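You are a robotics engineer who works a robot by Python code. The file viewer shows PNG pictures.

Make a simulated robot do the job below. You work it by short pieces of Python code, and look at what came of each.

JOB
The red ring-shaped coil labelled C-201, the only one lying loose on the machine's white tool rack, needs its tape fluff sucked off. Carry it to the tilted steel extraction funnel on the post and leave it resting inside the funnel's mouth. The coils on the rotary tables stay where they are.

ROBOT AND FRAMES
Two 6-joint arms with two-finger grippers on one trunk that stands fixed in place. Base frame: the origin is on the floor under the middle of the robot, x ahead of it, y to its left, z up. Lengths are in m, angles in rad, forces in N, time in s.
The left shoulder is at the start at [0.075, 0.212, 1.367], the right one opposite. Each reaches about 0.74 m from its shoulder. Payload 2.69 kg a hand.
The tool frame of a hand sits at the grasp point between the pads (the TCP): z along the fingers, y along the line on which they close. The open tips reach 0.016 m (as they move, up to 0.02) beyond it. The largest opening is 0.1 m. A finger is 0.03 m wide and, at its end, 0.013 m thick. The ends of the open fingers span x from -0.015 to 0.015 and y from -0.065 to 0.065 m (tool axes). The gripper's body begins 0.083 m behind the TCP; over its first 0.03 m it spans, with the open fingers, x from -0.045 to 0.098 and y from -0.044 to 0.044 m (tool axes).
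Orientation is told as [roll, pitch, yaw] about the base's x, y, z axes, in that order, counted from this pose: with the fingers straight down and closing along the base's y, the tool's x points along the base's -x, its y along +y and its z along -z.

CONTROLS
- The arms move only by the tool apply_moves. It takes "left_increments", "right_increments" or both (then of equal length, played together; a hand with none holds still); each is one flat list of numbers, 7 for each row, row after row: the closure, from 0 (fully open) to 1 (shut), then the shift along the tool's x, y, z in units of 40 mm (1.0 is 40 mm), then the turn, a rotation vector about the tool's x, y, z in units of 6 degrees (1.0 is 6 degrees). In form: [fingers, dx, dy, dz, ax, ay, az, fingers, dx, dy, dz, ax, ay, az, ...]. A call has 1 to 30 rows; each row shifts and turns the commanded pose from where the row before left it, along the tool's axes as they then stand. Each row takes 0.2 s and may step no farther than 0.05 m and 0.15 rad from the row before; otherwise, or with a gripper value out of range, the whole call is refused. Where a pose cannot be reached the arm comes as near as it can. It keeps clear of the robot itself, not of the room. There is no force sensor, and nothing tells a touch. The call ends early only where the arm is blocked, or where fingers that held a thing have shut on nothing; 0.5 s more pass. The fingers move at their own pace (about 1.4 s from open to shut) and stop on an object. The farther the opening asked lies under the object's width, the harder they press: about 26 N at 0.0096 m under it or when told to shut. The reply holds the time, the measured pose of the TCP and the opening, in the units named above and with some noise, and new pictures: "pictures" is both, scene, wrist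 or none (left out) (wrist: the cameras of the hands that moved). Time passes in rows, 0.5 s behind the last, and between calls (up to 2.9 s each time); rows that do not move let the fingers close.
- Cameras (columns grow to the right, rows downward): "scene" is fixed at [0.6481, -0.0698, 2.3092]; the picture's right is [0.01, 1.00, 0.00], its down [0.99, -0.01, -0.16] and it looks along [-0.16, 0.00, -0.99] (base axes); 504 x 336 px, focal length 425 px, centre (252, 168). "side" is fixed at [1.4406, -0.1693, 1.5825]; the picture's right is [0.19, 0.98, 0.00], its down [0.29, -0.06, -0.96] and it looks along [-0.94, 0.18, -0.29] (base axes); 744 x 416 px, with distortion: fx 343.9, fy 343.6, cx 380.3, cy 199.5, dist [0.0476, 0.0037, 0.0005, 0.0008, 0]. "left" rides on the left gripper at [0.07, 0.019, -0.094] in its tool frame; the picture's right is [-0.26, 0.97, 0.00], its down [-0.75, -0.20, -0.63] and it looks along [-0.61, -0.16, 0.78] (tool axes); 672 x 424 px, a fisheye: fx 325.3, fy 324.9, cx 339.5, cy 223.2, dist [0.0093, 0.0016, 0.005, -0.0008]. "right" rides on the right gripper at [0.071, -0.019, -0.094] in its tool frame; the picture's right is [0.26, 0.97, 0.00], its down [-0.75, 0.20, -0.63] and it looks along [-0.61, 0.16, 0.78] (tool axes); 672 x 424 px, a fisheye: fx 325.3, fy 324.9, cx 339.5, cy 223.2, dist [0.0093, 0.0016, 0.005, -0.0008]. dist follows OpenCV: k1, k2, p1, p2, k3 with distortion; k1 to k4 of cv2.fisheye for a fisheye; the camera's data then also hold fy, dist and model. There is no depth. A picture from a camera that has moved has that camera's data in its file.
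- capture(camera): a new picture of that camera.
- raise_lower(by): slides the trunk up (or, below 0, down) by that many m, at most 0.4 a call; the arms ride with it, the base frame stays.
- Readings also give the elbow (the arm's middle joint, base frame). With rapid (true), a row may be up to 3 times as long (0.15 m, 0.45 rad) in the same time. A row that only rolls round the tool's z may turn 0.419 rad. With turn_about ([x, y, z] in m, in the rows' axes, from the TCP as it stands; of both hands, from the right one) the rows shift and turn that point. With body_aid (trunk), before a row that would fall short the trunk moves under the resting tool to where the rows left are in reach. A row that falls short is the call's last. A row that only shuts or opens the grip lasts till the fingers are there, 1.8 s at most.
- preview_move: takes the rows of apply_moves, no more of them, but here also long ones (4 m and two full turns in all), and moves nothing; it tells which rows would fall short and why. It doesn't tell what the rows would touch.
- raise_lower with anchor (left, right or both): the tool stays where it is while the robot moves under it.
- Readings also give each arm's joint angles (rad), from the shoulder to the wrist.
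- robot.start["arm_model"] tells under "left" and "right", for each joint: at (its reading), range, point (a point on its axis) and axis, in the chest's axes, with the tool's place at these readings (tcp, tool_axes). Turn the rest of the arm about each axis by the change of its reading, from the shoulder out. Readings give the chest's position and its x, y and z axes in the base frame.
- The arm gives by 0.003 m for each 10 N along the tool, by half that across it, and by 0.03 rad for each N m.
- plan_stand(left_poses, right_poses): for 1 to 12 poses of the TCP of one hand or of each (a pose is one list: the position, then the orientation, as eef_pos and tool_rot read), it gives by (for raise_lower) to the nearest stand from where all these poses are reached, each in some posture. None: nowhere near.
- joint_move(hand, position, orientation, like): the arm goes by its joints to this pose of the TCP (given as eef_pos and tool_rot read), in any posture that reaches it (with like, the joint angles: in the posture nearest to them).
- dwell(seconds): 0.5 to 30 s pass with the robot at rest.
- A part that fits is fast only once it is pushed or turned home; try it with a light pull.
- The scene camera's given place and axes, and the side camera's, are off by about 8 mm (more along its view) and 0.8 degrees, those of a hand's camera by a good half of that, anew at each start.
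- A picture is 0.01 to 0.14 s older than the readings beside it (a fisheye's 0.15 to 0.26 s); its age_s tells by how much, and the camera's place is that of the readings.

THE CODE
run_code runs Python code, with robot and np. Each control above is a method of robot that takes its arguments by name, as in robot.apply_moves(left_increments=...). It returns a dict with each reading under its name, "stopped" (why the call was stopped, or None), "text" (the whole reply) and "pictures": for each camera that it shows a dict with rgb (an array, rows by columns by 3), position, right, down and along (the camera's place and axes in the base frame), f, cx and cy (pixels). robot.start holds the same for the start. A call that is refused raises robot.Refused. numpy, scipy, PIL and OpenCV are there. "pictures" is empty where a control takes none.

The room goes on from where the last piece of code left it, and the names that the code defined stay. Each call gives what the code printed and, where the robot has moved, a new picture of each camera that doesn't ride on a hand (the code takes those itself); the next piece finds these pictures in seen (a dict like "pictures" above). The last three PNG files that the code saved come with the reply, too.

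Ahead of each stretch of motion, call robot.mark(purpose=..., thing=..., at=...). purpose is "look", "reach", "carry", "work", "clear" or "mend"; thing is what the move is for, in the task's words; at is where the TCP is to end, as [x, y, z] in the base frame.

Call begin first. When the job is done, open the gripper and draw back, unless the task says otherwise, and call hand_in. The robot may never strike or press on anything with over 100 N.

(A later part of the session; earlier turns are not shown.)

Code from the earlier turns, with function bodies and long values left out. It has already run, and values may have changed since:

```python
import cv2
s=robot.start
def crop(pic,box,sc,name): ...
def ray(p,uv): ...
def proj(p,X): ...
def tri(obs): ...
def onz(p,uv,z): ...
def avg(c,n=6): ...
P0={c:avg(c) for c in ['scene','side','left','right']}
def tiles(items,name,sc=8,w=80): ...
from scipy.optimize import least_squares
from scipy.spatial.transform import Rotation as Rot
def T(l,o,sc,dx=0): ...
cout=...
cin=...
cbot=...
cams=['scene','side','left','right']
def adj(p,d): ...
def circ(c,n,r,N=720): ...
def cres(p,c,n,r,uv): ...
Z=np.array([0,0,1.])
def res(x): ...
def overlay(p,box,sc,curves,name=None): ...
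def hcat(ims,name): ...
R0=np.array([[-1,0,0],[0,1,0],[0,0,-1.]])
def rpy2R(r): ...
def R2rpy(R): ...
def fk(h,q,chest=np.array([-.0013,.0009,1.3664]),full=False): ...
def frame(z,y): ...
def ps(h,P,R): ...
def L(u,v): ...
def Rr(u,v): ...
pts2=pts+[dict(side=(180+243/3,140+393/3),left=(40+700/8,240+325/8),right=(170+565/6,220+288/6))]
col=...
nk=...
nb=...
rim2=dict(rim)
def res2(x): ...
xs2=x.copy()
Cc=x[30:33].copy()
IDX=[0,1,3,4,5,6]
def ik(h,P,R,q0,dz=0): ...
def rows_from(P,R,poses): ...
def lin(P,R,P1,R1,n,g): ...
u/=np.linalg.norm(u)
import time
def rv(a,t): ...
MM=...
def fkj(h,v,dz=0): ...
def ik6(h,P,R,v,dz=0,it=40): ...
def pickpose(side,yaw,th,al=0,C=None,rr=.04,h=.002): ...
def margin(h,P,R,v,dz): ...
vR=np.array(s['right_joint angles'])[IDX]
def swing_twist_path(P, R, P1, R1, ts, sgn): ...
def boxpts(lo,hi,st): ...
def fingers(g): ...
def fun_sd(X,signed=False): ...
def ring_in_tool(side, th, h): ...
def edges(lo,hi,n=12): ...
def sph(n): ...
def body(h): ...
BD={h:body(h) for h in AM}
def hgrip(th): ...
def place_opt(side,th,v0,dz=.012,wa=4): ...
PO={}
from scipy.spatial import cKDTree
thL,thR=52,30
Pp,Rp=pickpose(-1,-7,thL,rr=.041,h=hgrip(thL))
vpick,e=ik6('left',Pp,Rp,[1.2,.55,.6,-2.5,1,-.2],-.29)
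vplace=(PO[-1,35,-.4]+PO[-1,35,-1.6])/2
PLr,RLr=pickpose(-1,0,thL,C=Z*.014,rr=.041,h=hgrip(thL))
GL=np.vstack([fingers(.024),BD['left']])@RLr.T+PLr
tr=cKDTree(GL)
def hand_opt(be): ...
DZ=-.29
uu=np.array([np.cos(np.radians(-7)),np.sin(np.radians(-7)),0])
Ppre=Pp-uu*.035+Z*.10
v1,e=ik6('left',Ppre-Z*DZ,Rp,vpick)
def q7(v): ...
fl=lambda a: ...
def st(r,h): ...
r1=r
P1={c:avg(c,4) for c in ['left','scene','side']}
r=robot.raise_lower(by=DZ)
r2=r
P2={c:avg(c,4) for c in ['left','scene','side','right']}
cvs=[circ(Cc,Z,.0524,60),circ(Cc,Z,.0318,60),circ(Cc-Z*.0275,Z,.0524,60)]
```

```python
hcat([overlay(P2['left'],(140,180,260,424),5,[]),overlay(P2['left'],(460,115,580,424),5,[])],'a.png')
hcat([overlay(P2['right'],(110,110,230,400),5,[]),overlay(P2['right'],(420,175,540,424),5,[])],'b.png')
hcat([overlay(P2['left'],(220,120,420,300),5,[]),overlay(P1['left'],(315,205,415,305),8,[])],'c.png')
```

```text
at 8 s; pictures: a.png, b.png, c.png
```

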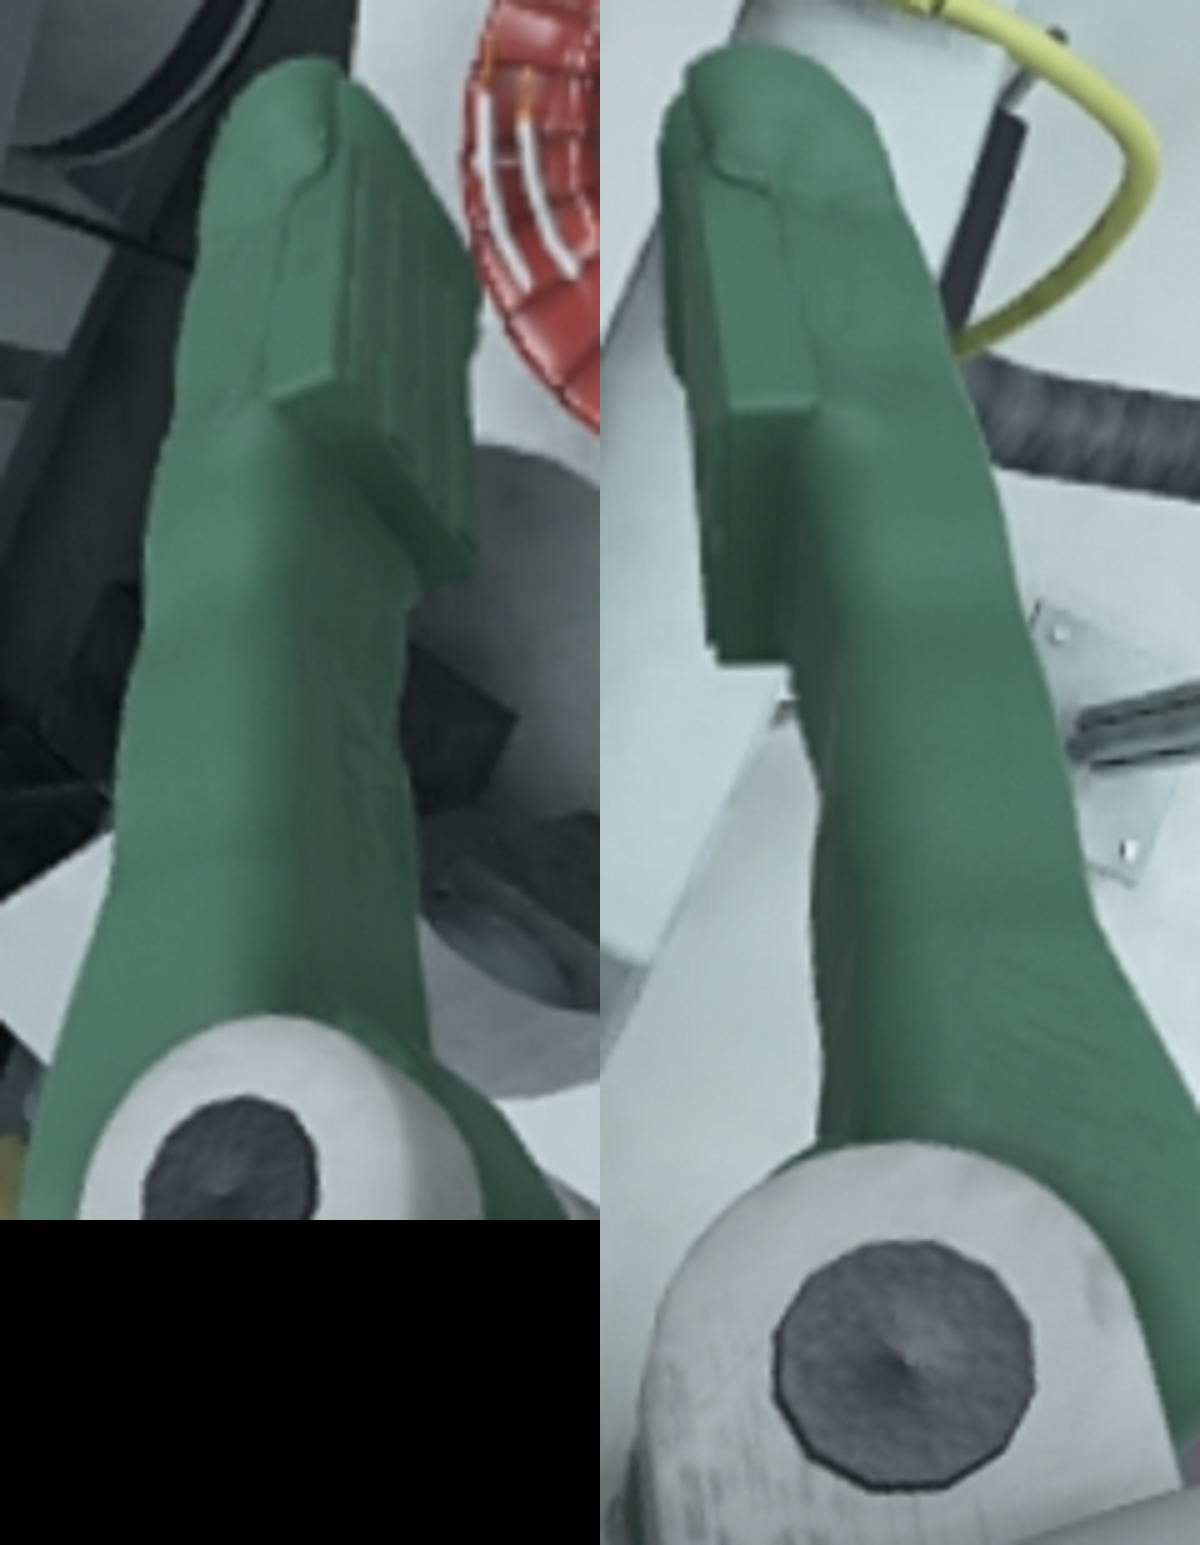

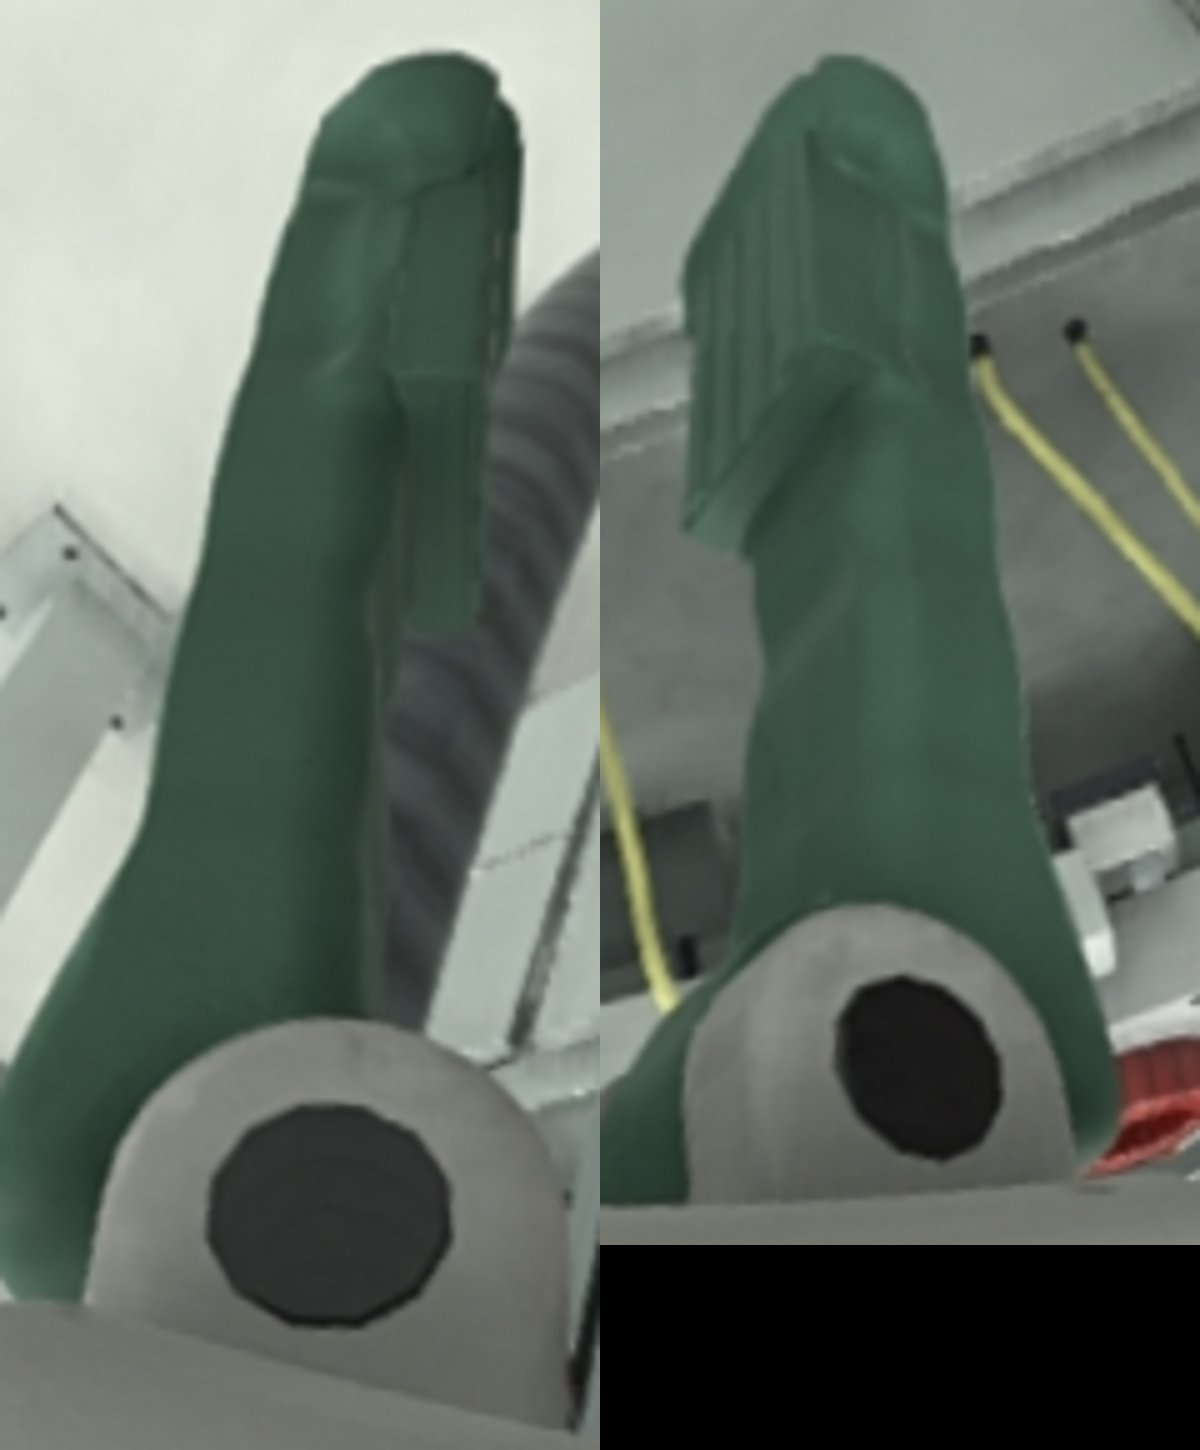

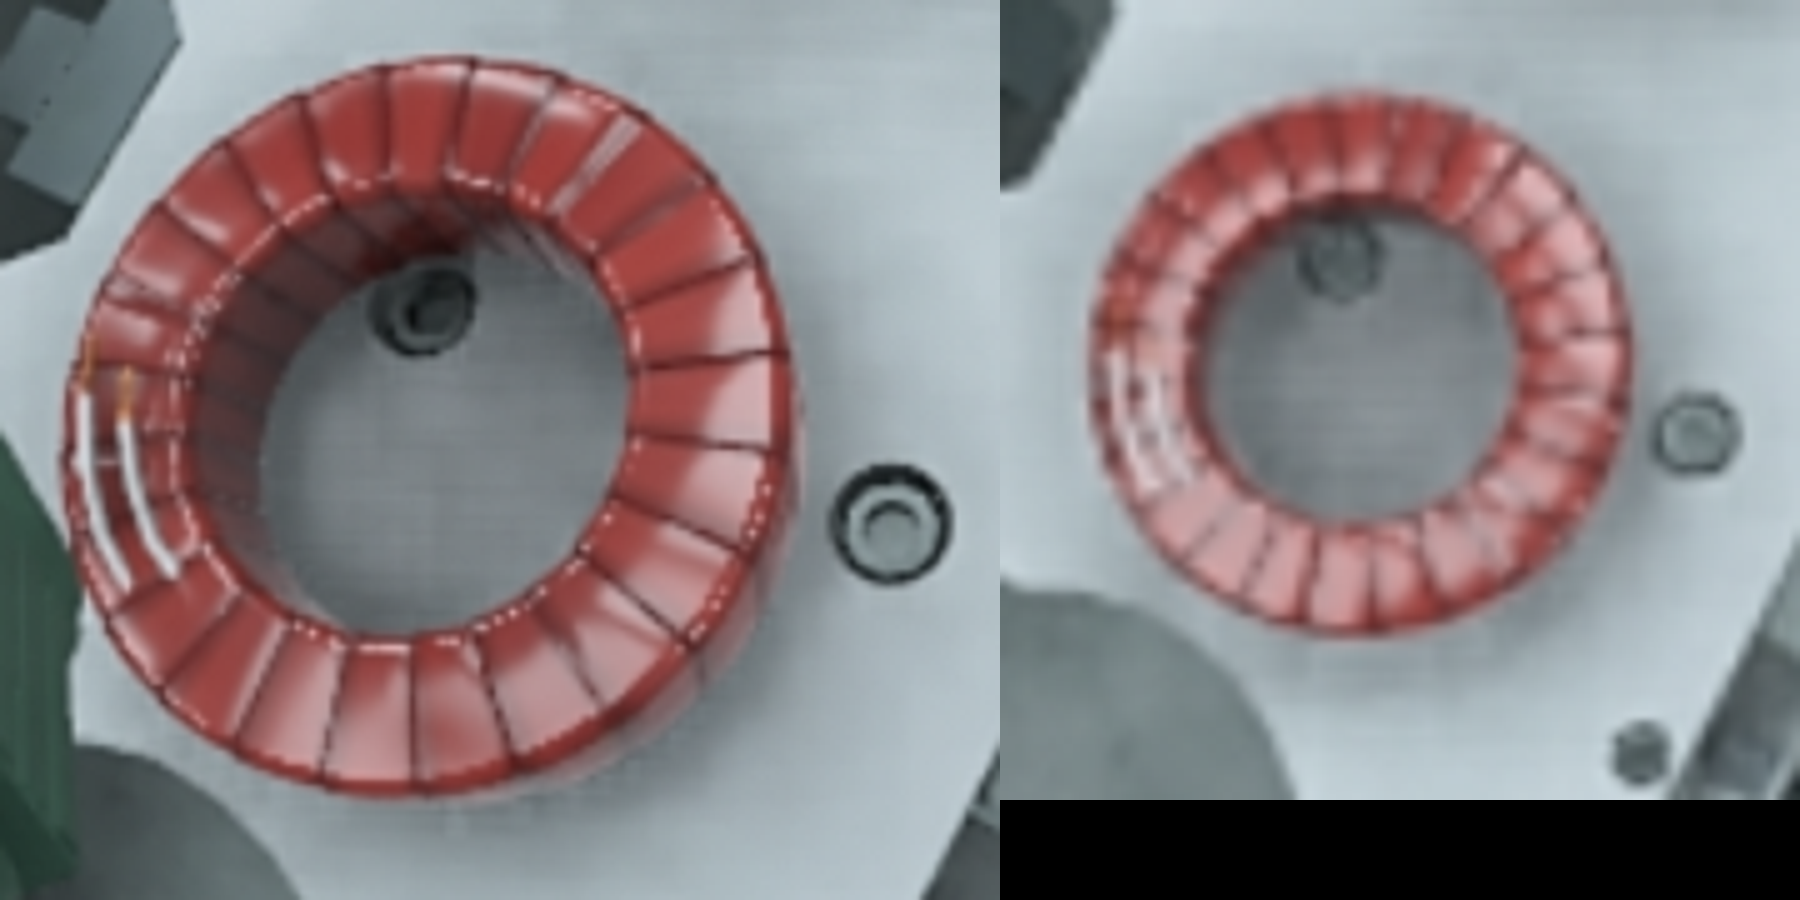

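```python
TC={}
for h,pos,rt,dn,al in [('left',[.07,.019,-.094],[-.258,.966,0],[-.752,-.2008,-.628],[-.607,-.162,.778]),('right',[.071,-.019,-.094],[.258,.966,0],[-.752,.2008,-.628],[-.607,.162,.778])]:
    o=[]
    for rr_,pp in [(s,P0),(r2,P2)]+([(r1,P1)] if h=='left' else []):
        P,R,_=st(rr_,h);o.append(np.r_[R.T@(pp[h]['position']-P),R.T@pp[h]['right'],R.T@pp[h]['down'],R.T@pp[h]['along']])
    print(np.array(o));m=np.mean(o,0);U_,_,Vt=np.linalg.svd(m[3:].reshape(3,3));A=U_@Vt
    t=dict(P0[h]);t.update(position=np.array(pos),right=A[0],down=A[1],along=A[2]);TC[h]=t
def adjc(p,d):
    A=np.stack([p['right'],p['down'],p['along']],1);return adj(p,np.r_[A@d[:3],A@d[3:]])
# finger features: name -> (hand, sign y, uv)
def a1(u,v): return (140+u/5,180+v/5)
def a2(u,v): return (460+(u-600)/5,115+v/5)
def b1(u,v): return (110+u/5,110+v/5)
def b2(u,v): return (420+(u-600)/5,175+v/5)
FF=dict(piv=[('left',-1,a1(230,1184)),('left',1,a2(904,1366)),('right',-1,b1(330,1215)),('right',1,b2(918,1068))],
 rn=[('left',-1,a1(334,376)),('left',1,a2(729,407)),('right',-1,b1(473,380)),('right',1,b2(815,342))],
 rf=[('left',-1,a1(476,570)),('left',1,a2(716,665)),('right',-1,b1(474,632)),('right',1,b2(683,530))],
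 bn=[('left',-1,a1(272,397)),('left',1,a2(818,403)),('right',-1,b1(386,378)),('right',1,b2(880,363))],
 fn=[('left',-1,a1(344,135)),('left',1,a2(695,160)),('right',-1,b1(485,150)),('right',1,b2(808,128))])
TIP=[('left',-1,[a1(300,58),a1(260,72),a1(228,105),a1(208,150)]),('left',1,[a2(750,44),a2(800,57),a2(845,88),a2(876,122)]),('right',-1,[b1(440,51),b1(385,66),b1(350,95),b1(320,125)]),('right',1,[b2(850,56),b2(890,72),b2(920,105),b2(938,150)])]
V={'scene':('scene',P0['scene']),'side':('side',P0['side']),'left':('left',P0['left']),'right':('right',P0['right']),'l1':('left',P1['left']),'l2':('left',P2['left'])}
pts3=[dict(o) for o in pts2]
pts3[0].update(l1=(315+695/8,205+433/8),l2=(220+891/5,120+524/5))
pts3[1].update(l1=(315+641/8,205+752/8),l2=(766/2,627/2))
pts3[2].update(l1=(738/2,679/2),l2=(654/2,795/2))
pts3[7].update(l1=(897/2,369/2),l2=(967/2,164/2))
pts3.append(dict(left=(363+29.8,206+33.6),scene=(343+29,238+37.8),l1=(315+340/8,205+260/8),l2=(220+423/5,120+307/5)))
pts3.append(dict(left=(683/2,263/2),right=(925/2,368/2),l1=(858/2,628/2),l2=(882/2,657/2)))
pts3.append(dict(left=(712/2,242/2),right=(958/2,363/2),l1=(824/2,659/2),l2=(831/2,702/2)))
cout3=dict(cout);cin3=dict(cin)
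cout3['l2']=T([(470,56),(300,93),(160,205),(85,340),(62,460),(110,630),(240,752),(415,797),(520,778),(690,660),(790,450),(770,270),(700,165),(600,90)],(220,120),5)
cout3['l1']=T([(1365,90),(1170,175),(1088,360),(1160,545),(1360,637),(1560,555),(1636,360),(1560,175)],(315,205),8,1000)
cin3['l2']=T([(628,370),(590,260),(608,495),(540,585),(400,636),(290,612),(215,540),(190,420),(250,270),(430,193)],(220,120),5)
cin3['l1']=T([(1520,360),(1475,475),(1360,523),(1250,478),(1200,360),(1360,200),(1475,250)],(315,205),8,1000)
cinb=dict(l2=T([(260,440),(275,360),(315,300),(380,262),(272,530)],(220,120),5))
VN=list(V)
def unpack(x):
    cm={c:x[6*i:6*i+6] for i,c in enumerate(cams)};o=24
    f=x[o:o+10];o+=10;co=x[o:o+6];o+=6;fg=x[o:o+15];o+=15
    X=x[o:o+3*len(pts3)].reshape(-1,3);o+=3*len(pts3);vn=x[o:].reshape(-1,6)
    C={}
    for i,k in enumerate(VN):
        c,p=V[k];C[k]=adjc(p,cm[c])
        if i>=2: C[k]=adj(C[k],vn[i-2])
    return cm,f,co,fg,X,vn,C
def res3(x):
    cm,f,co,fg,X,vn,C=unpack(x);r=[]
    for i,c in enumerate(cams):
        k=1 if i<2 else .55;r+=list(cm[c][:3]/(np.array([.005,.005,.009])*k))+list(cm[c][3:]/(.009*k))
    r+=list((vn/np.array([.0008]*3+[.0015]*3)).ravel())
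    n=np.array([f[3],f[4],1]);n/=np.linalg.norm(n);e=f[6:]
    for c,uv in rim2.items(): r+=list(cres(C[c],f[:3],n,f[5],uv-.5)/.7)
    for c,uv in col.items(): r+=list(cres(C[c],f[:3]-n*e[0],n,f[5]+.001,uv-.5)/.7)
    for c,uv in nk.items(): r+=list(cres(C[c],f[:3]-n*e[1],n,e[3],uv-.5)/.7)
    for c,uv in nb.items(): r+=list(cres(C[c],f[:3]-n*e[2],n,e[3],uv-.5)/.7)
    for c,uv in cout3.items(): r+=list(cres(C[c],co[:3],Z,co[3],uv-.5)/.8)
    for c,uv in cin3.items(): r+=list(cres(C[c],co[:3],Z,co[4],uv-.5)/.8)
    for c,uv in cbot.items(): r+=list(cres(C[c],co[:3]-Z*co[5],Z,co[3],uv-.5)/.8)
    for c,uv in cinb.items(): r+=list(cres(C[c],co[:3]-Z*co[5],Z,co[4],uv-.5)/.8)
    for j,o in enumerate(pts3):
        for c,uv in o.items(): r+=list((proj(C[c],X[j])[0]-np.array(uv)+.5)/.6)
    H={h:adjc(TC[h],cm[h]) for h in TC};G=dict(piv=fg[0:3],rn=fg[3:6],rf=fg[3:6]*[-1,1,1],bn=fg[6:9],fn=fg[9:12])
    for k,l in FF.items():
        for h,sg,uv in l: r+=list((proj(H[h],G[k]*[1,sg,1])[0]-np.array(uv)+.5)/(2.5 if k=='fn' else 1))
    for h,sg,l in TIP:
        d=ray(H[h],np.array(l)-.5);r+=list((np.linalg.norm(np.cross(d,fg[12:15]*[1,sg,1]-H[h]['position']),axis=1)-.0065)/.0006)
    r+=list((fg[12:15]-[.0095,.0585,.0095])/[.0015,.0007,.0007])
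    r+=[(fg[4]+(fg[10]-fg[4])*(0-fg[5])/(fg[11]-fg[5])-.05)/.001,(fg[3]-fg[9])/.0005]
    return np.array(r)
Xi=[tri([(V[c][1],np.array(uv)) for c,uv in o.items()])[0] for o in pts3]
x0=np.r_[np.zeros(24),xs2[24:30],xs2[-4:],xs2[30:36],.0126,.0335,-.076,.0105,.0437,-.023,.0105,.05,-.023,.0105,.052,.008,.0095,.0585,.0095,np.ravel(Xi),np.zeros(6*(len(VN)-2))]
t0=time.time();sol=least_squares(res3,x0,x_scale=.01,loss='soft_l1',max_nfev=40);xs3=sol.x
CM,f,co,fg,X,vn,C3=unpack(xs3);print(CM,'\nfunnel',f,'\ncoil',co,'\n',fg.reshape(-1,3),'\n',X,'\n',vn,np.std(sol.fun),time.time()-t0)
print(np.sqrt(np.diag(np.linalg.inv(sol.jac.T@sol.jac)))[24:40])
```

```text
[[ 0.0688  0.0178 -0.0956 -0.2589  0.9659 -0.0024 -0.7497 -0.2025 -0.6301 -0.609  -0.1613  0.7766]
 [ 0.0716  0.0185 -0.0951 -0.2572  0.9663  0.0005 -0.751  -0.1995 -0.6296 -0.6082 -0.1623  0.777 ]
 [ 0.0723  0.0203 -0.0942 -0.2576  0.9663 -0.0031 -0.7507 -0.2022 -0.6289 -0.6083 -0.1598  0.7775]]
[[ 0.07   -0.0187 -0.0926  0.2581  0.9661 -0.001  -0.7521  0.2003 -0.6277 -0.6064  0.1628  0.7783]
 [ 0.0727 -0.0189 -0.0923  0.2582  0.966  -0.0001 -0.7506  0.2006 -0.6295 -0.6082  0.1626  0.777 ]]
{'scene': array([-0.0012,  0.0016,  0.0017, -0.0022, -0.0015,  0.0123]), 'side': array([ 0.0032,  0.0001, -0.0072, -0.0156,  0.0089,  0.0083]), 'left': array([-0.0027,  0.0005,  0.005 , -0.0077,  0.0069,  0.0033]), 'right': array([ 0.0013,  0.0054, -0.002 , -0.0011,  0.0057, -0.0056])} 
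funnel [ 0.5888 -0.3083  1.3373  0.3912  0.3998  0.0809  0.0219  0.1054  0.1566  0.0318] 
coil [0.7611 0.2987 0.9563 0.0528 0.0319 0.0236] 
 [[ 0.0114  0.0324 -0.0739]
 [ 0.0103  0.0431 -0.0205]
 [ 0.0095  0.0488 -0.0207]
 [ 0.0103  0.0523  0.0082]
 [ 0.01    0.0586  0.0095]] 
 [[ 0.7297  0.2407  0.9289]
 [ 0.6726  0.27    0.9277]
 [ 0.6214  0.3283  0.9246]
 [ 0.294   0.2858  0.8362]
 [ 0.3604  0.3467  0.8156]
 [ 0.1698  0.4098  0.8161]
 [ 0.1264  0.4538  0.8148]
 [ 0.8227  0.1274  0.9263]
 [ 0.8869  0.1929  0.9902]
 [ 0.576  -0.3201  1.1179]
 [ 0.786   0.2982  0.9281]
 [ 0.601   0.212   0.6006]
 [ 0.5766  0.2644  0.5996]] 
 [[-0.0004  0.0003 -0.0004  0.0037  0.0002 -0.0003]
 [ 0.0004  0.      0.0004  0.0002 -0.0001  0.0003]
 [-0.0003  0.0004  0.      0.0008  0.0007  0.0004]
 [ 0.0002 -0.0012 -0.     -0.0008 -0.0001 -0.0005]] 0.6423180705696991 18.929694175720215
[0.0015 0.0012 0.0016 0.0059 0.0065 0.0004 0.0006 0.0008 0.0011 0.0008 0.0011 0.0011 0.0018 0.0003 0.0003 0.0012]
at 8 s; pictures: none, as the robot has not moved
```

```python
Cc=np.array([.7611,.2987,.958]);Fc=f[:3].copy();Fn=np.array([f[3],f[4],1]);Fn/=np.linalg.norm(Fn)
Pp,Rp=pickpose(-1,-7,52,rr=.0415,h=-.0035)
CMD={'left':(Ppre.copy()+[-.0005,0,-.0007],Rp.copy()),'right':(np.array([.2707,-.288,1.0615]),R0.copy())}
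def cap(c,n=3): return adjc(avg(c,n),CM[c])
def smooth(n): 
    t=np.linspace(0,1,n+1)[1:];return .35*t+.65*(3*t*t-2*t**3)
def go(left=None,right=None,preview=False,**kw):
    a={h+'_increments':rows_from(*CMD[h],ps_) for h,ps_ in (('left',left),('right',right)) if ps_}
    if preview: return robot.preview_move(**a)['text']
    r=robot.apply_moves(**a,**kw)
    for h,ps_ in (('left',left),('right',right)):
        if ps_:
            CMD[h]=ps_[-1][1:];P,R,v=st(r,h)
            print(h,'pos',P,'err',P-CMD[h][0],'rot err',Rot.from_matrix(R@CMD[h][1].T).as_rotvec(),'grip',r[h+'_grip_width'],'q',v)
    print('stopped:',r['stopped'],'chest',r['chest position'],'t',r['time_s']);return r
Pa=Pp-uu*.010+Z*.033
poses=[(.54,CMD['left'][0]+(Pa-CMD['left'][0])*t,Rp) for t in smooth(6)]
txt=go(left=poses+[(.54,Pp,Rp),(.54,Pp+u*.008,Rp)],preview=True);print(txt)
if 'would fall short' not in txt:
    robot.mark(purpose='reach',thing='red coil C-201',at=fl(Pp))
    r=go(left=poses)
    p=cap('left');P,R=CMD['left']
    cvs=[circ(Cc-Z*.0017,Z,.0528,60),circ(Cc-Z*.0017,Z,.0319,60)]
    overlay(p,(150,50,600,424),3,cvs+[fingers(r['left_grip_width'])[::3]@R.T+P],'a.png')
    overlay(cap('side'),(430,250,560,380),7,[],'b.png')
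```

```text
every row is in reach
left pos [0.7475 0.2587 0.9874] err [ 0.0014 -0.     -0.0001] rot err [ 0.001  -0.0016  0.0002] grip 0.046 q [ 1.216  0.555  0.663 -2.531  1.049 -0.243]
stopped: None chest [-0.0008, 0.0001, 1.0759] t 9.6
at 10 s; pictures: scene, side, a.png, b.png
```

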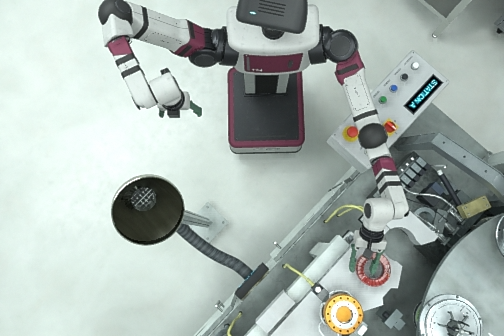

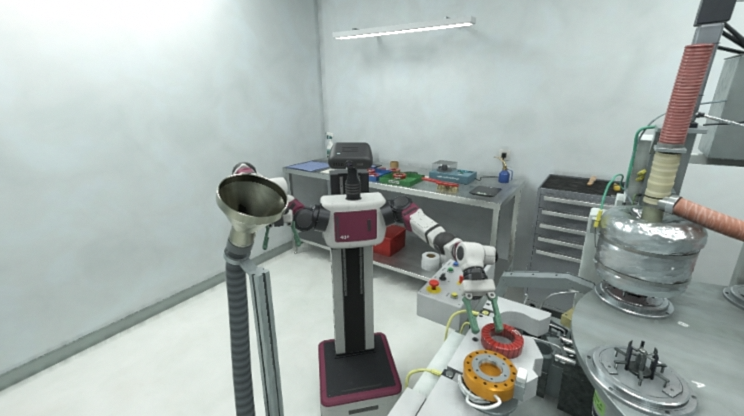

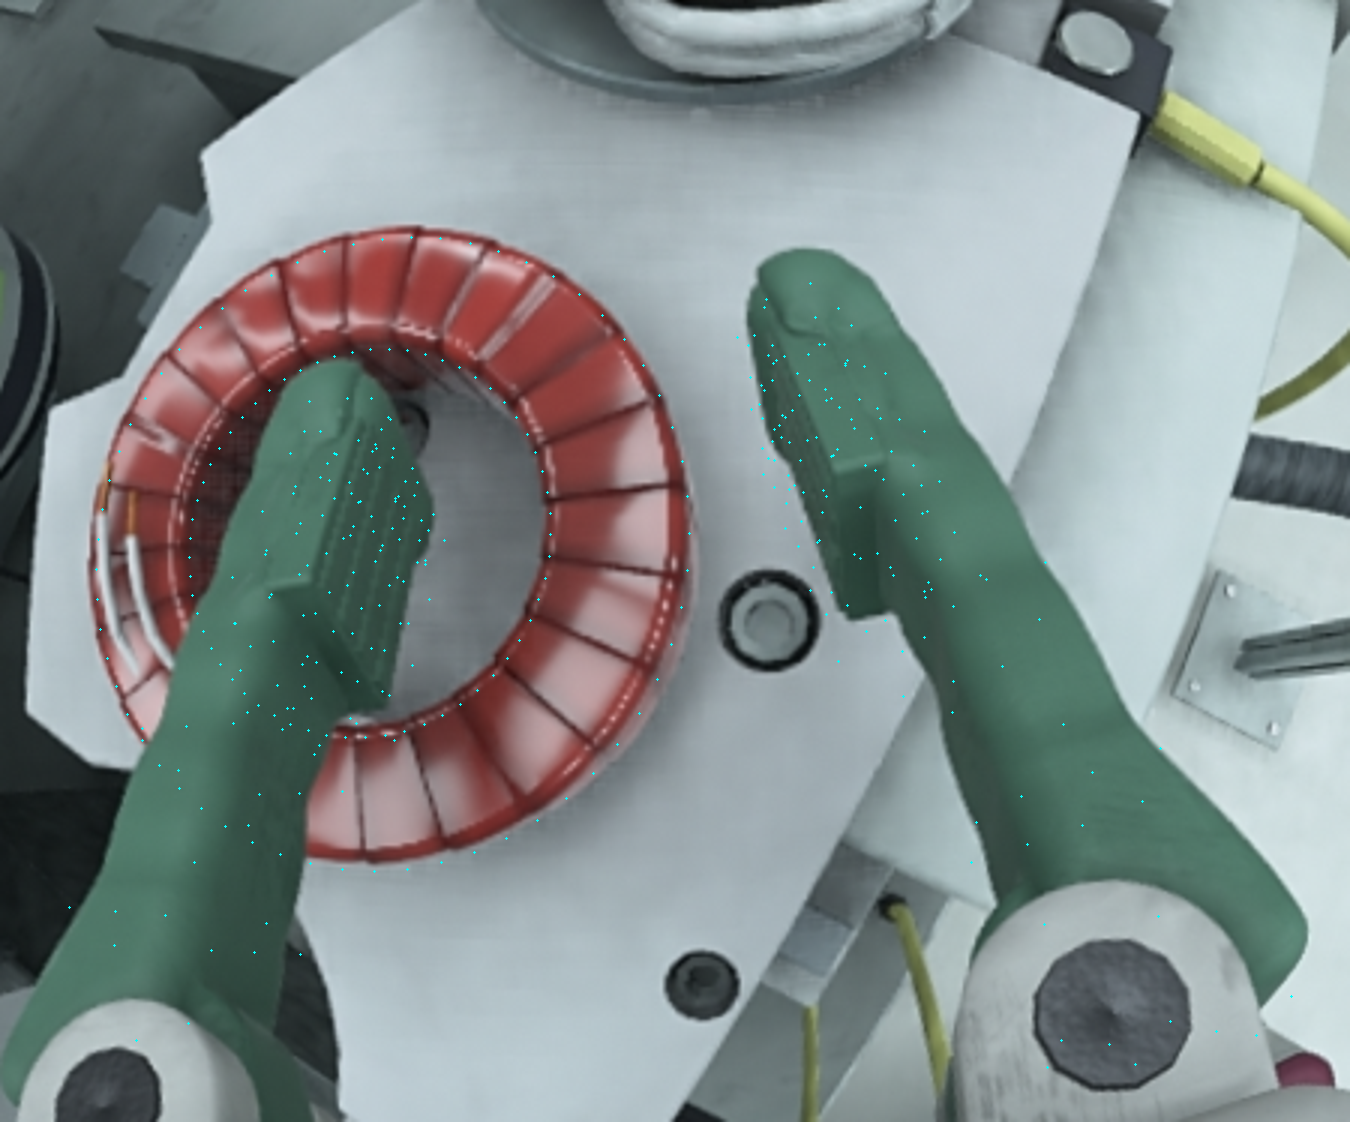

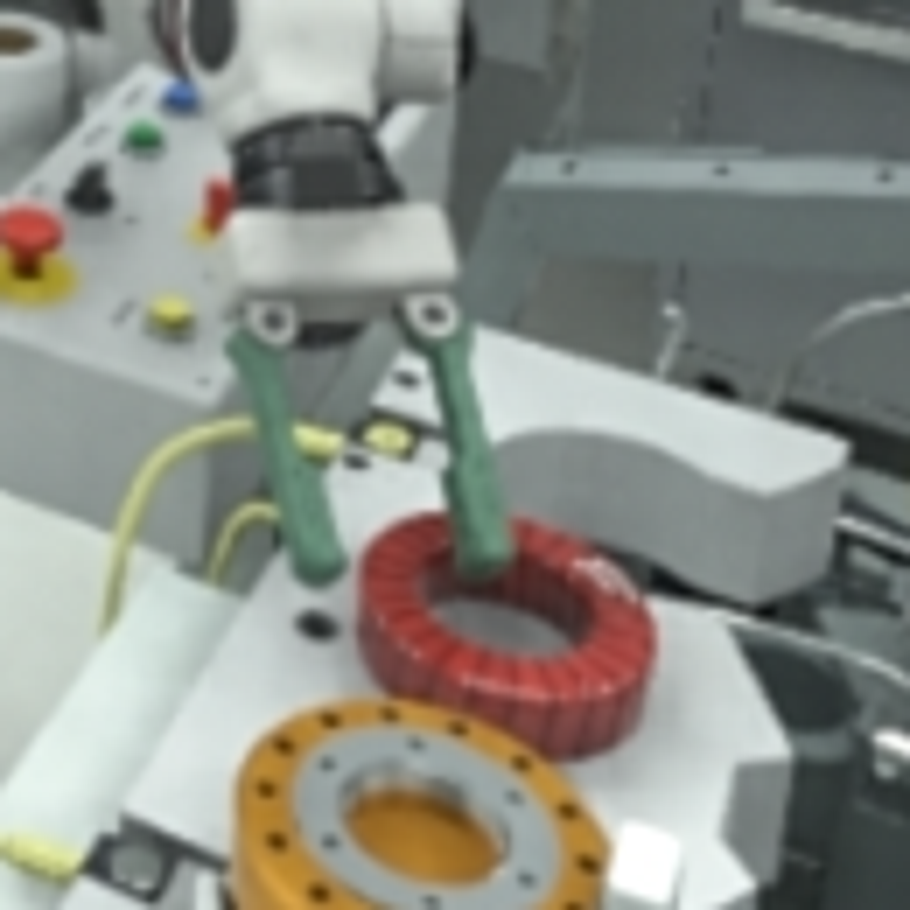

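```python
Pg=Pp+Z*.0005+uu*.0005
poses=[(.54,CMD['left'][0]+(Pg-CMD['left'][0])*t,Rp) for t in smooth(4)]+[(1.,Pg,Rp)]
robot.mark(purpose='reach',thing='red coil C-201',at=fl(Pg))
r=go(left=poses)
p=cap('left');overlay(p,(150,50,600,424),3,cvs,'a.png')
hcat([overlay(cap('side'),(430,250,560,380),7,[]),overlay(cap('scene'),(320,190,420,320),7,[])],'b.png')
```

```text
left pos [0.7553 0.2579 0.9555] err [-0.0012  0.0005  0.0005] rot err [-0.0005  0.0006  0.0028] grip 0.0262 q [ 1.222  0.522  0.518 -2.512  0.923 -0.312]
stopped: None chest [-0.0011, 0.0003, 1.0759] t 11.7
at 12 s; pictures: scene, side, a.png, b.png
```

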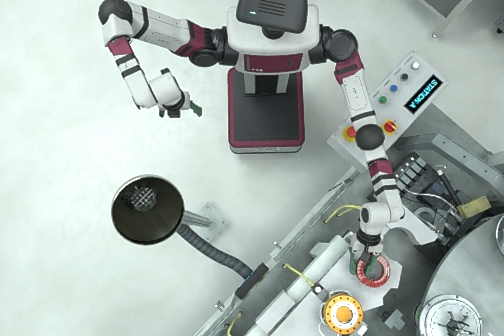

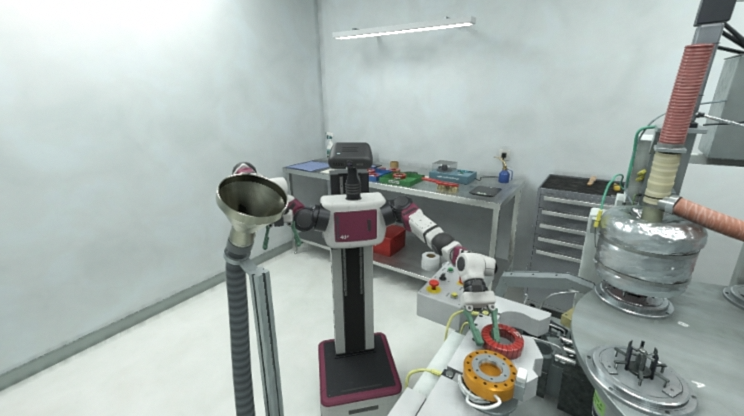

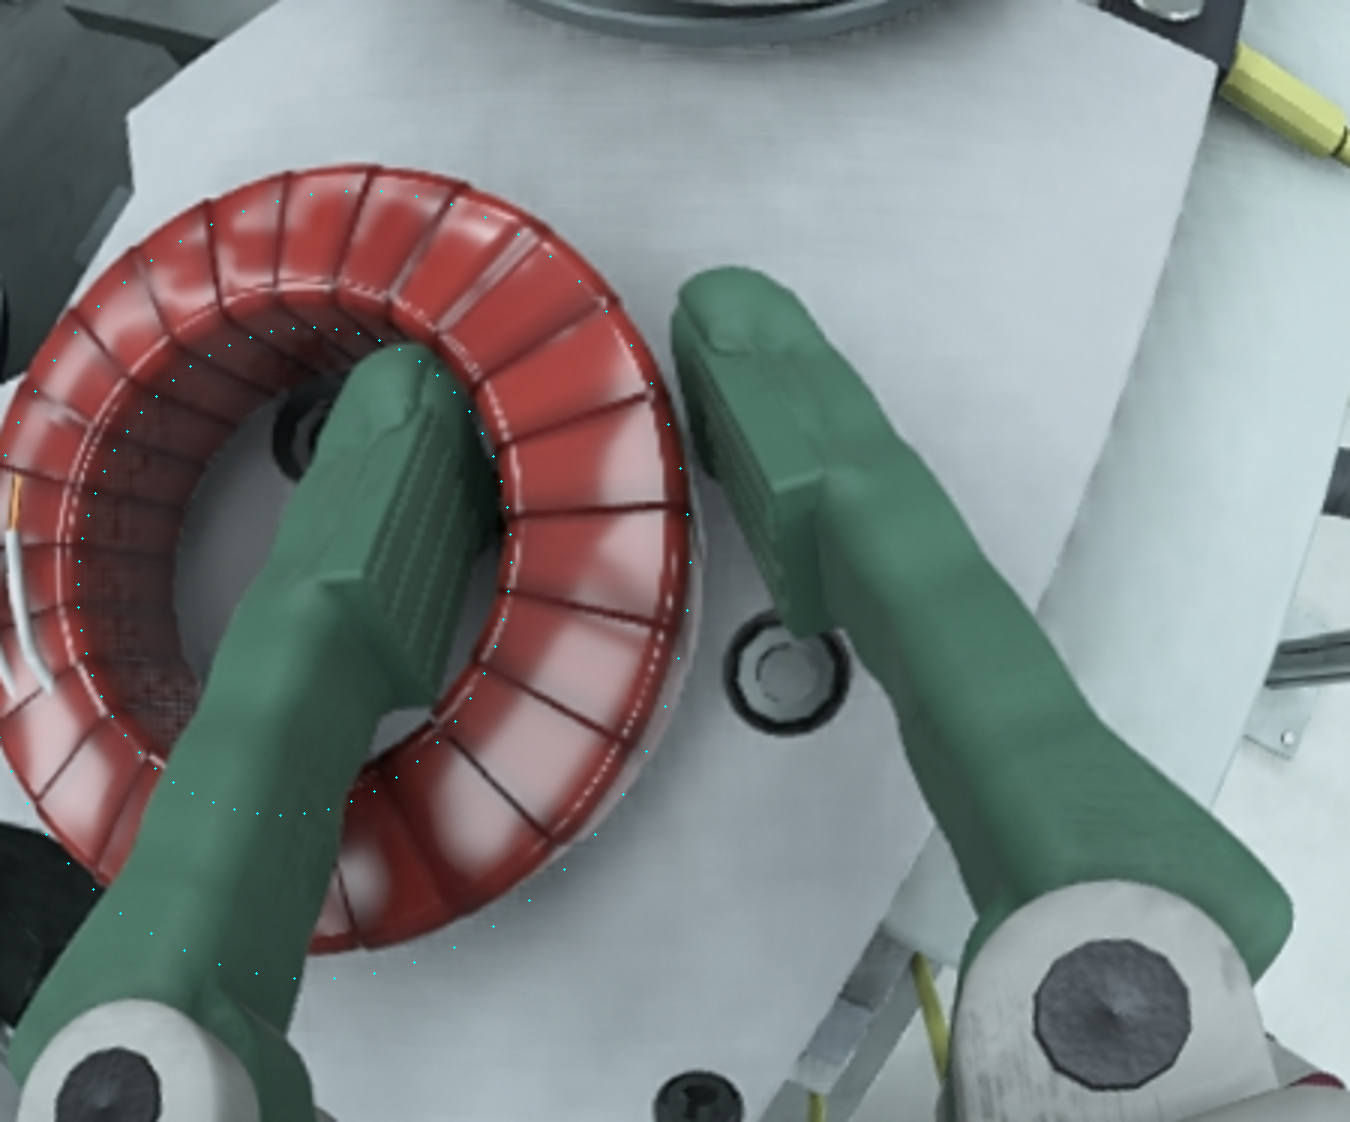

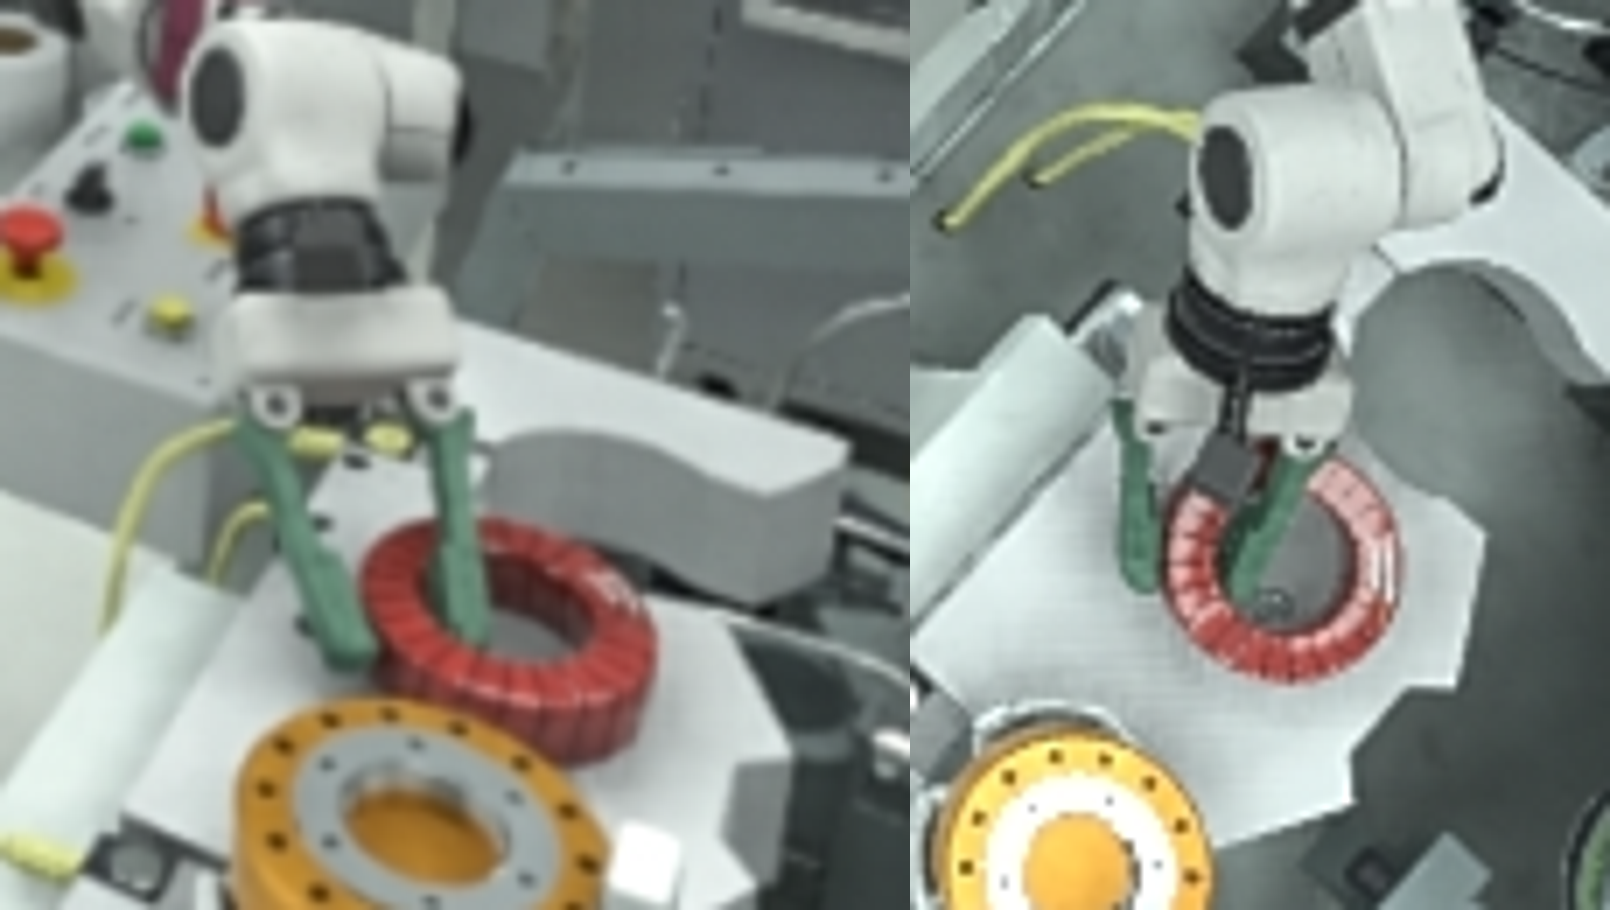

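```python
pg_img=p
Pl=Pg+Z*.04-uu*.015
poses=[(1.,Pg+(Pl-Pg)*t,Rp) for t in smooth(4)]
robot.mark(purpose='carry',thing='red coil C-201',at=fl(Pl+Z*.30))
r=go(left=poses)
p=cap('left');hcat([overlay(pg_img,(100,50,500,424),2,[]),overlay(p,(100,50,500,424),2,[])],'a.png')
hcat([overlay(cap('side'),(430,250,560,380),7,[]),overlay(cap('scene'),(320,190,420,320),7,[])],'b.png')
```

```text
left pos [0.7425 0.2587 0.9963] err [ 0.0008 -0.0006  0.0013] rot err [-0.0048  0.0072  0.0045] grip 0.0252 q [ 1.21   0.569  0.73  -2.532  1.108 -0.209]
stopped: None chest [0.0021, 0.001, 1.0765] t 13.7
at 14 s; pictures: scene, side, a.png, b.png
```

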